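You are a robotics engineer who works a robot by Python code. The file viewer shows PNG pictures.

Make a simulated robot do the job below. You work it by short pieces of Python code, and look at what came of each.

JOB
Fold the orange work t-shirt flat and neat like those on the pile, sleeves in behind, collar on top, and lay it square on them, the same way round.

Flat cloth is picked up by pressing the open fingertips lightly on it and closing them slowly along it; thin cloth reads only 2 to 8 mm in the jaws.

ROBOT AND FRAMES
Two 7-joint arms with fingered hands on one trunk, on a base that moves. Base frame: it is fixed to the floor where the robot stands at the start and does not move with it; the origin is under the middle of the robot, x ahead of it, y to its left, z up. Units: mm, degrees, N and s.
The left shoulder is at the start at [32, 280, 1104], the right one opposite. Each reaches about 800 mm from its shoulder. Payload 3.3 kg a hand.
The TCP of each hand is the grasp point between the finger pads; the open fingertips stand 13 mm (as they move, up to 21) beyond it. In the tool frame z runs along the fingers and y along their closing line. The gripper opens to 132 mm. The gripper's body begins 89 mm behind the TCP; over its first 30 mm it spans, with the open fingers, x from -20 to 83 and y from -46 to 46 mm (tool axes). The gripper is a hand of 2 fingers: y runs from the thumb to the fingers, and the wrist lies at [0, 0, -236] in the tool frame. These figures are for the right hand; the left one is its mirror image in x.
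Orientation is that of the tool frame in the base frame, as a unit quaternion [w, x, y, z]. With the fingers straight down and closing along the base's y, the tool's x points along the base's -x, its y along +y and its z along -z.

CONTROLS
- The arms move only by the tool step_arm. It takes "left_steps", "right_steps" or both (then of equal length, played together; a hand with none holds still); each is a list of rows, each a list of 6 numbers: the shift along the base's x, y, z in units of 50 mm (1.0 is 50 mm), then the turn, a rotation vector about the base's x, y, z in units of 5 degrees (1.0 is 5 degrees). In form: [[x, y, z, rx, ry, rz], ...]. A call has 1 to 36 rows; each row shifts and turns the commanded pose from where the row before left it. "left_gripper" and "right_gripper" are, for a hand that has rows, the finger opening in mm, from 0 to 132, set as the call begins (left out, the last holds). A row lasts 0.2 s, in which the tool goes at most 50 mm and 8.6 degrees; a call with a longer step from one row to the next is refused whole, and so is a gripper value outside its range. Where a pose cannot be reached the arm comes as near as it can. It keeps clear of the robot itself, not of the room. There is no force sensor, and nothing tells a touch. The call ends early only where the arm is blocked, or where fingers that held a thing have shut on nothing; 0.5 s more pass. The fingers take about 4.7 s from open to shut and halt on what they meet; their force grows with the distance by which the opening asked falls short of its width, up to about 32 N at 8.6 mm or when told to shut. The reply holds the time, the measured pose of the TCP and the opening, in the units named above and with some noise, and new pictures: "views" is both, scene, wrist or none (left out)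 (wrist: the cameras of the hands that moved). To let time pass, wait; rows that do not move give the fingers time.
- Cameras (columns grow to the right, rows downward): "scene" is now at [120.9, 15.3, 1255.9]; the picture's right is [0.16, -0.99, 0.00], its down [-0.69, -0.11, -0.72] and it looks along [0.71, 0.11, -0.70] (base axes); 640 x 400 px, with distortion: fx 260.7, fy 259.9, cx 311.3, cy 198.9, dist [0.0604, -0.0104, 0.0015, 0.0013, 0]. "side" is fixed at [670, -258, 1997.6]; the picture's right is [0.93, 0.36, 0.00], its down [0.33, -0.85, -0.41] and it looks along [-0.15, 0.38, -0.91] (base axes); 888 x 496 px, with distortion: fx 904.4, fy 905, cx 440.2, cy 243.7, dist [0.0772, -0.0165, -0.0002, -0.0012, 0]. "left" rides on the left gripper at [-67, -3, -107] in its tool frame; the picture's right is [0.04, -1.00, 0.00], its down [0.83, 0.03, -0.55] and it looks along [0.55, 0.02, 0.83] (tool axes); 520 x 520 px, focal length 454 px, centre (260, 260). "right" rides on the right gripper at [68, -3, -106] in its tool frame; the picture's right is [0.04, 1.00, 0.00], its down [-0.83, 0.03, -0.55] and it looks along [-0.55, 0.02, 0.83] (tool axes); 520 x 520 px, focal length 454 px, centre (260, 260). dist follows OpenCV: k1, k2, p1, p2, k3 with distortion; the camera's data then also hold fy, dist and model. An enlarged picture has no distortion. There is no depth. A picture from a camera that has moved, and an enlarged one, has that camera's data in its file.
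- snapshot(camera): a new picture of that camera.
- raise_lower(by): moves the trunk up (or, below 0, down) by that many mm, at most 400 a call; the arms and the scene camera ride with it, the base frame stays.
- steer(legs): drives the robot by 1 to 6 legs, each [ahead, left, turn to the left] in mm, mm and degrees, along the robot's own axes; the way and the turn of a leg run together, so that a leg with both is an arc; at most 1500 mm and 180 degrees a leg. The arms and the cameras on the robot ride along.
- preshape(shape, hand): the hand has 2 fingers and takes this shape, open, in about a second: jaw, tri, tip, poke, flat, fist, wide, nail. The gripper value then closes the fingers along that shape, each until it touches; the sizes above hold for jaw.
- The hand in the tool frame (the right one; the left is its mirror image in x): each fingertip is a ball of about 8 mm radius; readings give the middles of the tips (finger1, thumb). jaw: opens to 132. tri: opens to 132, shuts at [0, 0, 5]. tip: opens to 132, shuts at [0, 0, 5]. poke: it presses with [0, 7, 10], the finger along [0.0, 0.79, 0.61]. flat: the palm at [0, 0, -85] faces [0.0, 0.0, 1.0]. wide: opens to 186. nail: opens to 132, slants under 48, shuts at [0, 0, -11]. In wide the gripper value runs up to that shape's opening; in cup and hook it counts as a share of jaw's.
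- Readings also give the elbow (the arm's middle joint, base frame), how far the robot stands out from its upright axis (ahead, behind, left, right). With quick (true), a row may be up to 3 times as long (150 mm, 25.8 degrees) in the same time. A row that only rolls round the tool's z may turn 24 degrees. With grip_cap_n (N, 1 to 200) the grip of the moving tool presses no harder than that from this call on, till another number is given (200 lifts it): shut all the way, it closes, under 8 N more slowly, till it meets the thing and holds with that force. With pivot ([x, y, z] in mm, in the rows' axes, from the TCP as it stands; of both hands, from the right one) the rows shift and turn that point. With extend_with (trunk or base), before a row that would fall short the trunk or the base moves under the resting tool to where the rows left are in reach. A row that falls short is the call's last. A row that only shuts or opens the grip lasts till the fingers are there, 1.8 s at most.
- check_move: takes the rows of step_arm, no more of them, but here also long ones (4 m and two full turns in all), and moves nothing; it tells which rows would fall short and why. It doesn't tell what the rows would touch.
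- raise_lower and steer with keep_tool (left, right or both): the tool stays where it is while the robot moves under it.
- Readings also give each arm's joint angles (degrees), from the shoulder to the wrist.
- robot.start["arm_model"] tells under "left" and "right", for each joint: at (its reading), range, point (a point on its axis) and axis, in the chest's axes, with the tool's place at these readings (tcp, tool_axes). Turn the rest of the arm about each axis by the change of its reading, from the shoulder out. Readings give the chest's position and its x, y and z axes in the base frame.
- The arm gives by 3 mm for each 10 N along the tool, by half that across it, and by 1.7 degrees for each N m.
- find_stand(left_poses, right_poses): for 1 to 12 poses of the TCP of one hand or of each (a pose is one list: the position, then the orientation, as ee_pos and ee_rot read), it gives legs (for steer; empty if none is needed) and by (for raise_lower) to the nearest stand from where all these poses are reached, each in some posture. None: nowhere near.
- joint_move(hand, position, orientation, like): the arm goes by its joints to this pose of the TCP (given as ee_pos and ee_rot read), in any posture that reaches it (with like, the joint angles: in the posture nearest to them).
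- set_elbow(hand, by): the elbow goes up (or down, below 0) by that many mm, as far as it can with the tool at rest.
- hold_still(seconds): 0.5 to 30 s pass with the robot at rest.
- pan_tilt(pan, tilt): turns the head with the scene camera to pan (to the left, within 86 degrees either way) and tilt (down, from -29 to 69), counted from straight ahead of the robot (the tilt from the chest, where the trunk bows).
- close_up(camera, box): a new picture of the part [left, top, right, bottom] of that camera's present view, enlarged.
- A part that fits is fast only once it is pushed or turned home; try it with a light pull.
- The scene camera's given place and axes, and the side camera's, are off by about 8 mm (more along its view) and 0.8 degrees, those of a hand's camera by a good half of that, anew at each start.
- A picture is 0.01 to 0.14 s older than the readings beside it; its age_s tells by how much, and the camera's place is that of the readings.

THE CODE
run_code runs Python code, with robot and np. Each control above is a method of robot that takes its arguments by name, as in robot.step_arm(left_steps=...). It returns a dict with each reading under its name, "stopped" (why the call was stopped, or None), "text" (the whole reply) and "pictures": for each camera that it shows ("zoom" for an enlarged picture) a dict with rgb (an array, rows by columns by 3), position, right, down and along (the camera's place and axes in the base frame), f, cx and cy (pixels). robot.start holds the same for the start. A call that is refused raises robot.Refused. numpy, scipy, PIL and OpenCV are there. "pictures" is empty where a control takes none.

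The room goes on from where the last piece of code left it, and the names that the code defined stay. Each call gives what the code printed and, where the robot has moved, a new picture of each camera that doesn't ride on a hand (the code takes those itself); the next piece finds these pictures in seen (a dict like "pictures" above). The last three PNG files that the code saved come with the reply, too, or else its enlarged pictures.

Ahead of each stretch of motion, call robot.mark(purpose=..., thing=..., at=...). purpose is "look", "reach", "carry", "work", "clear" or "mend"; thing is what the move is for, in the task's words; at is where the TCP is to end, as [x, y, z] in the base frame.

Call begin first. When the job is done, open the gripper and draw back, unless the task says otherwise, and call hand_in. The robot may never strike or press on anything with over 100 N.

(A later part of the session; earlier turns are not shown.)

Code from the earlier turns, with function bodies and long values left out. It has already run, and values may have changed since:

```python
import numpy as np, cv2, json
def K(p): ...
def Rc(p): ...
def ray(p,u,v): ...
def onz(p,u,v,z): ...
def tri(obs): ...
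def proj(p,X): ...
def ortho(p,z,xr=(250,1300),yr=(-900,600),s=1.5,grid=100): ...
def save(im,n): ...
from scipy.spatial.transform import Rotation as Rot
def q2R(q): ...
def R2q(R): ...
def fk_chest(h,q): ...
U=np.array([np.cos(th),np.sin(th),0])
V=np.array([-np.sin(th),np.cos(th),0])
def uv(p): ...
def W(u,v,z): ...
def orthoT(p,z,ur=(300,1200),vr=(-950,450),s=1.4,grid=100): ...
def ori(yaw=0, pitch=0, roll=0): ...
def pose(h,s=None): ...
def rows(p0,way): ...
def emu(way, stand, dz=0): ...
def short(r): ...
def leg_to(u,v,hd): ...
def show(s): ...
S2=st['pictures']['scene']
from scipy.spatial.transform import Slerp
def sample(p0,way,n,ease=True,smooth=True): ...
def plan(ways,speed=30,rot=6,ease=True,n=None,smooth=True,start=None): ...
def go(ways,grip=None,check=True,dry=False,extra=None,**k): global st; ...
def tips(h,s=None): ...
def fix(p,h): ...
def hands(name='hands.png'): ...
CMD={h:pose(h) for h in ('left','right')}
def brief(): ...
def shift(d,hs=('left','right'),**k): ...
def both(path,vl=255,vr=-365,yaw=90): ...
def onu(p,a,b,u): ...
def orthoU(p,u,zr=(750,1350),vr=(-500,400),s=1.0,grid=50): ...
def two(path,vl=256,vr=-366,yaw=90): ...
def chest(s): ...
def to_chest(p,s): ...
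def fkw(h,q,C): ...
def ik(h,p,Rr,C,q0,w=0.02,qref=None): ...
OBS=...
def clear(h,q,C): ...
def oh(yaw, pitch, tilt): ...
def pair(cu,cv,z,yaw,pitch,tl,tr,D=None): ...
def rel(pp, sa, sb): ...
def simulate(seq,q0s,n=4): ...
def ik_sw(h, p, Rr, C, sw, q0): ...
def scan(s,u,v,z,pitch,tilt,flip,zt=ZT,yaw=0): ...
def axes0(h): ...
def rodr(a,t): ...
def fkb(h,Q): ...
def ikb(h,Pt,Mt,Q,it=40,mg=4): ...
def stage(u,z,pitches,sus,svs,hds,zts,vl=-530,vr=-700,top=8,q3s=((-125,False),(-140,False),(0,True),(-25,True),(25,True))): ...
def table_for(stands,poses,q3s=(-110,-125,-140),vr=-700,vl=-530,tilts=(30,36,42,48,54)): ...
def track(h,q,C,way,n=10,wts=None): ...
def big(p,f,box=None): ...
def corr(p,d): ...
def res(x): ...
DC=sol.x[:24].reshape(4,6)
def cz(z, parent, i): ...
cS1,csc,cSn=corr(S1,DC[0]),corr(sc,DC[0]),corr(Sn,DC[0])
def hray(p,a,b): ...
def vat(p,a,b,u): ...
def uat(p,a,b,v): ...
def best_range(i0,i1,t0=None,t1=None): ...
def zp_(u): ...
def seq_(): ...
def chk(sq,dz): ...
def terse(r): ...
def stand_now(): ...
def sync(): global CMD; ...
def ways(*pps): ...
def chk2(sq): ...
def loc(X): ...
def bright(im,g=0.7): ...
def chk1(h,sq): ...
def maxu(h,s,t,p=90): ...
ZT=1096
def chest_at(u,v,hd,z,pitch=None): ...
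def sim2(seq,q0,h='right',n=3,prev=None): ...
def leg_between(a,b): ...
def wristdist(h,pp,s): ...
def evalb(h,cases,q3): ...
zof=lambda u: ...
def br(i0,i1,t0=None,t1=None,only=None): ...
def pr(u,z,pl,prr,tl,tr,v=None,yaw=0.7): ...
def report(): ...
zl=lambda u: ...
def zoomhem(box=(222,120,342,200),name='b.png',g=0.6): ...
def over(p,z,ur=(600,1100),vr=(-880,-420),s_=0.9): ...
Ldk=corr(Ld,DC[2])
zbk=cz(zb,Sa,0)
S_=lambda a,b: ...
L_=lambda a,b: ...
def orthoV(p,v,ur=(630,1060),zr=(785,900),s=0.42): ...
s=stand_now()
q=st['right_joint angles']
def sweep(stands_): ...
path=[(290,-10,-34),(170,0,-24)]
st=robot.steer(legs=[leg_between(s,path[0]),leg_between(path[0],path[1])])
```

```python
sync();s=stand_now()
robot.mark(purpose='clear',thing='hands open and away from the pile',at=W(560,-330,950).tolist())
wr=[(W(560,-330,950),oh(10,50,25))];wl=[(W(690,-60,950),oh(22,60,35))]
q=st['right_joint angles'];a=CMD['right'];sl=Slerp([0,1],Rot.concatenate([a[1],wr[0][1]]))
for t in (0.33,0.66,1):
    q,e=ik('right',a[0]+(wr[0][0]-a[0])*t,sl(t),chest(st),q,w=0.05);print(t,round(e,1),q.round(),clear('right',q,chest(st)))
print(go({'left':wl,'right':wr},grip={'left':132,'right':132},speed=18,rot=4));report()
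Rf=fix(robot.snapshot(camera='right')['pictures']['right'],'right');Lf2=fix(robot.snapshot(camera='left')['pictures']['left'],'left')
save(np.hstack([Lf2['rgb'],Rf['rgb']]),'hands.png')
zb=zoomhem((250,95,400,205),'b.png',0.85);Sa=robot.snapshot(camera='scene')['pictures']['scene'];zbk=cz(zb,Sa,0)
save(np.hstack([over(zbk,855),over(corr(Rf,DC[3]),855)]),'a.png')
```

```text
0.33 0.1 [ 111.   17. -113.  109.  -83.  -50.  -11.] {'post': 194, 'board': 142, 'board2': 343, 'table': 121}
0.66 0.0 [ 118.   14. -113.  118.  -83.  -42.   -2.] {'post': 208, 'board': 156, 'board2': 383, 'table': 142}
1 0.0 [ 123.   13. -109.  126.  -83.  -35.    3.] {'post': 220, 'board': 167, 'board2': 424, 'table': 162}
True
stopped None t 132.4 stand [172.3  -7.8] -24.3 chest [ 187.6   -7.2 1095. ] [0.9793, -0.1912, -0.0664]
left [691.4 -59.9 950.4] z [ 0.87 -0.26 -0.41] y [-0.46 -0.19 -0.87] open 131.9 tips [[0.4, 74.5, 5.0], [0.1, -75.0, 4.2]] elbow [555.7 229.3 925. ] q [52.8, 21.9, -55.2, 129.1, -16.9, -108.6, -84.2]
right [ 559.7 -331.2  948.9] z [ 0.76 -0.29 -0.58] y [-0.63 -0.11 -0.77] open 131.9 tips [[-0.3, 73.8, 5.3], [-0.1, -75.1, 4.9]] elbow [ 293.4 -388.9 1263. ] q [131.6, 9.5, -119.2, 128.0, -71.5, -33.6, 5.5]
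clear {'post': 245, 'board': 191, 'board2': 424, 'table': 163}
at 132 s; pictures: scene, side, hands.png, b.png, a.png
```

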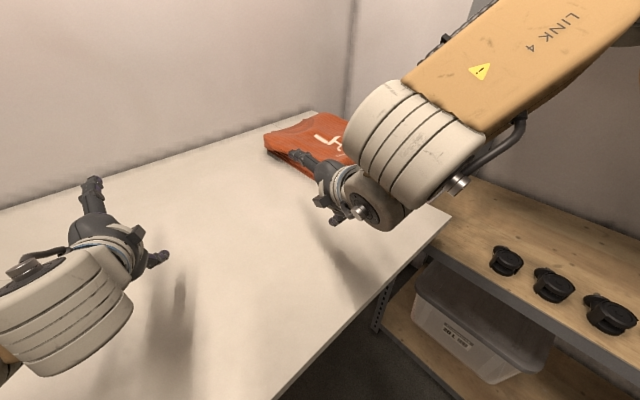

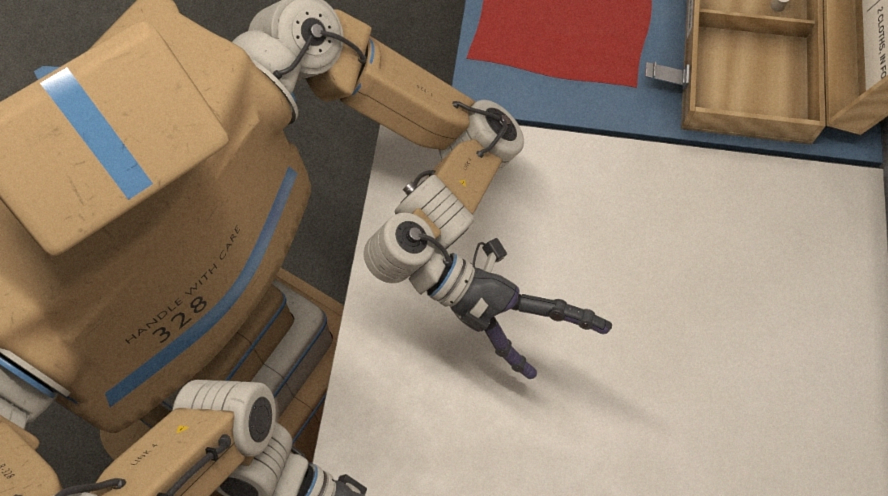

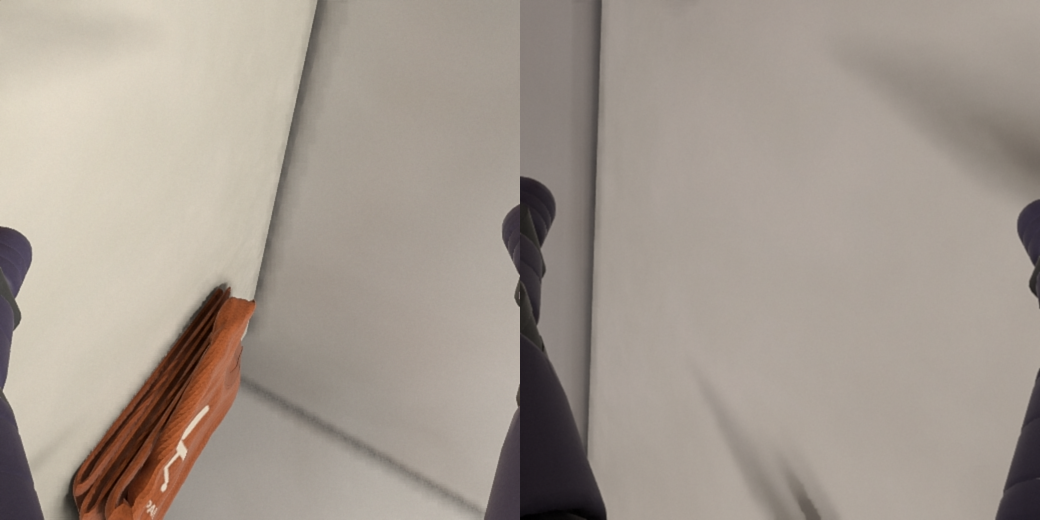

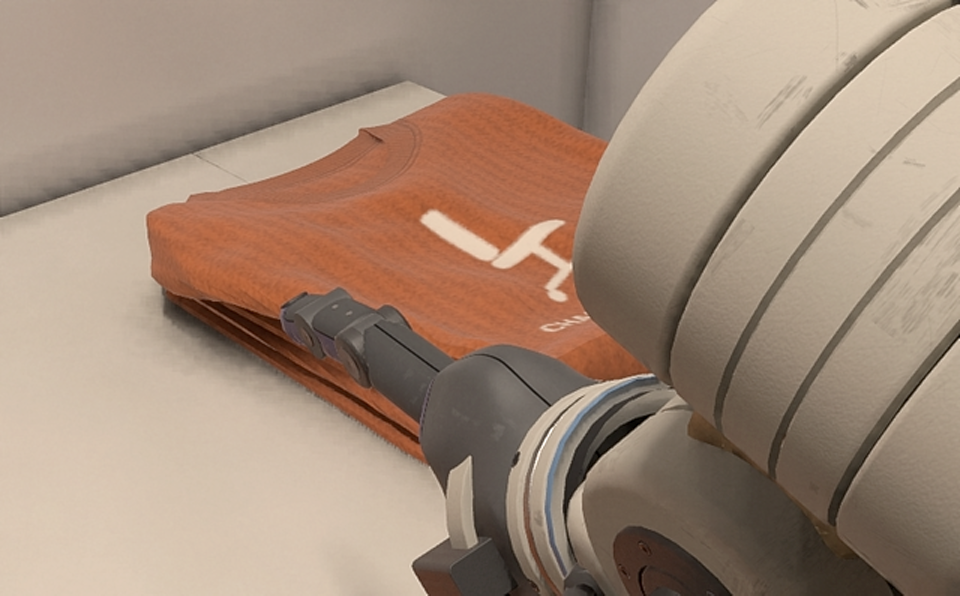

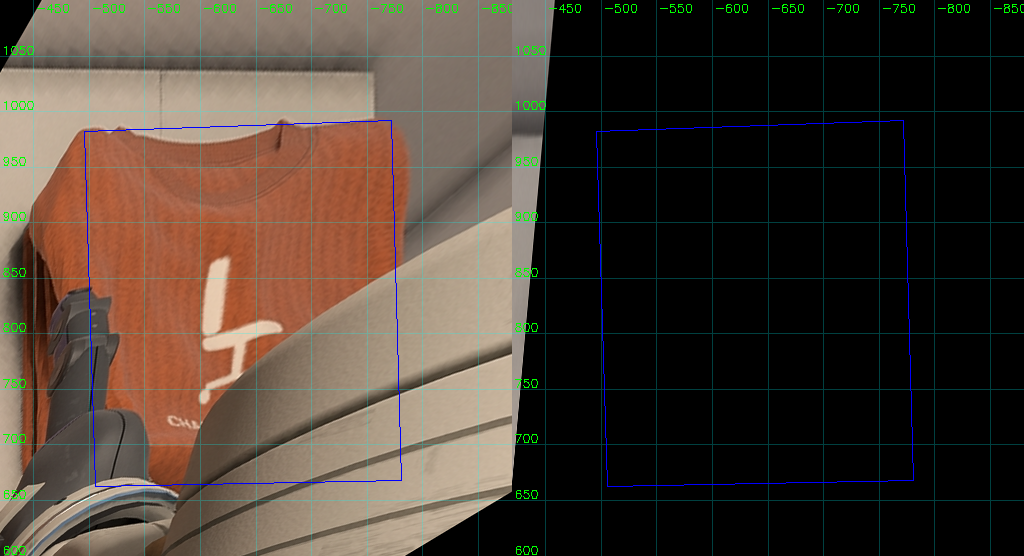

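Request:
hand_in()

```text
Handed in.
```

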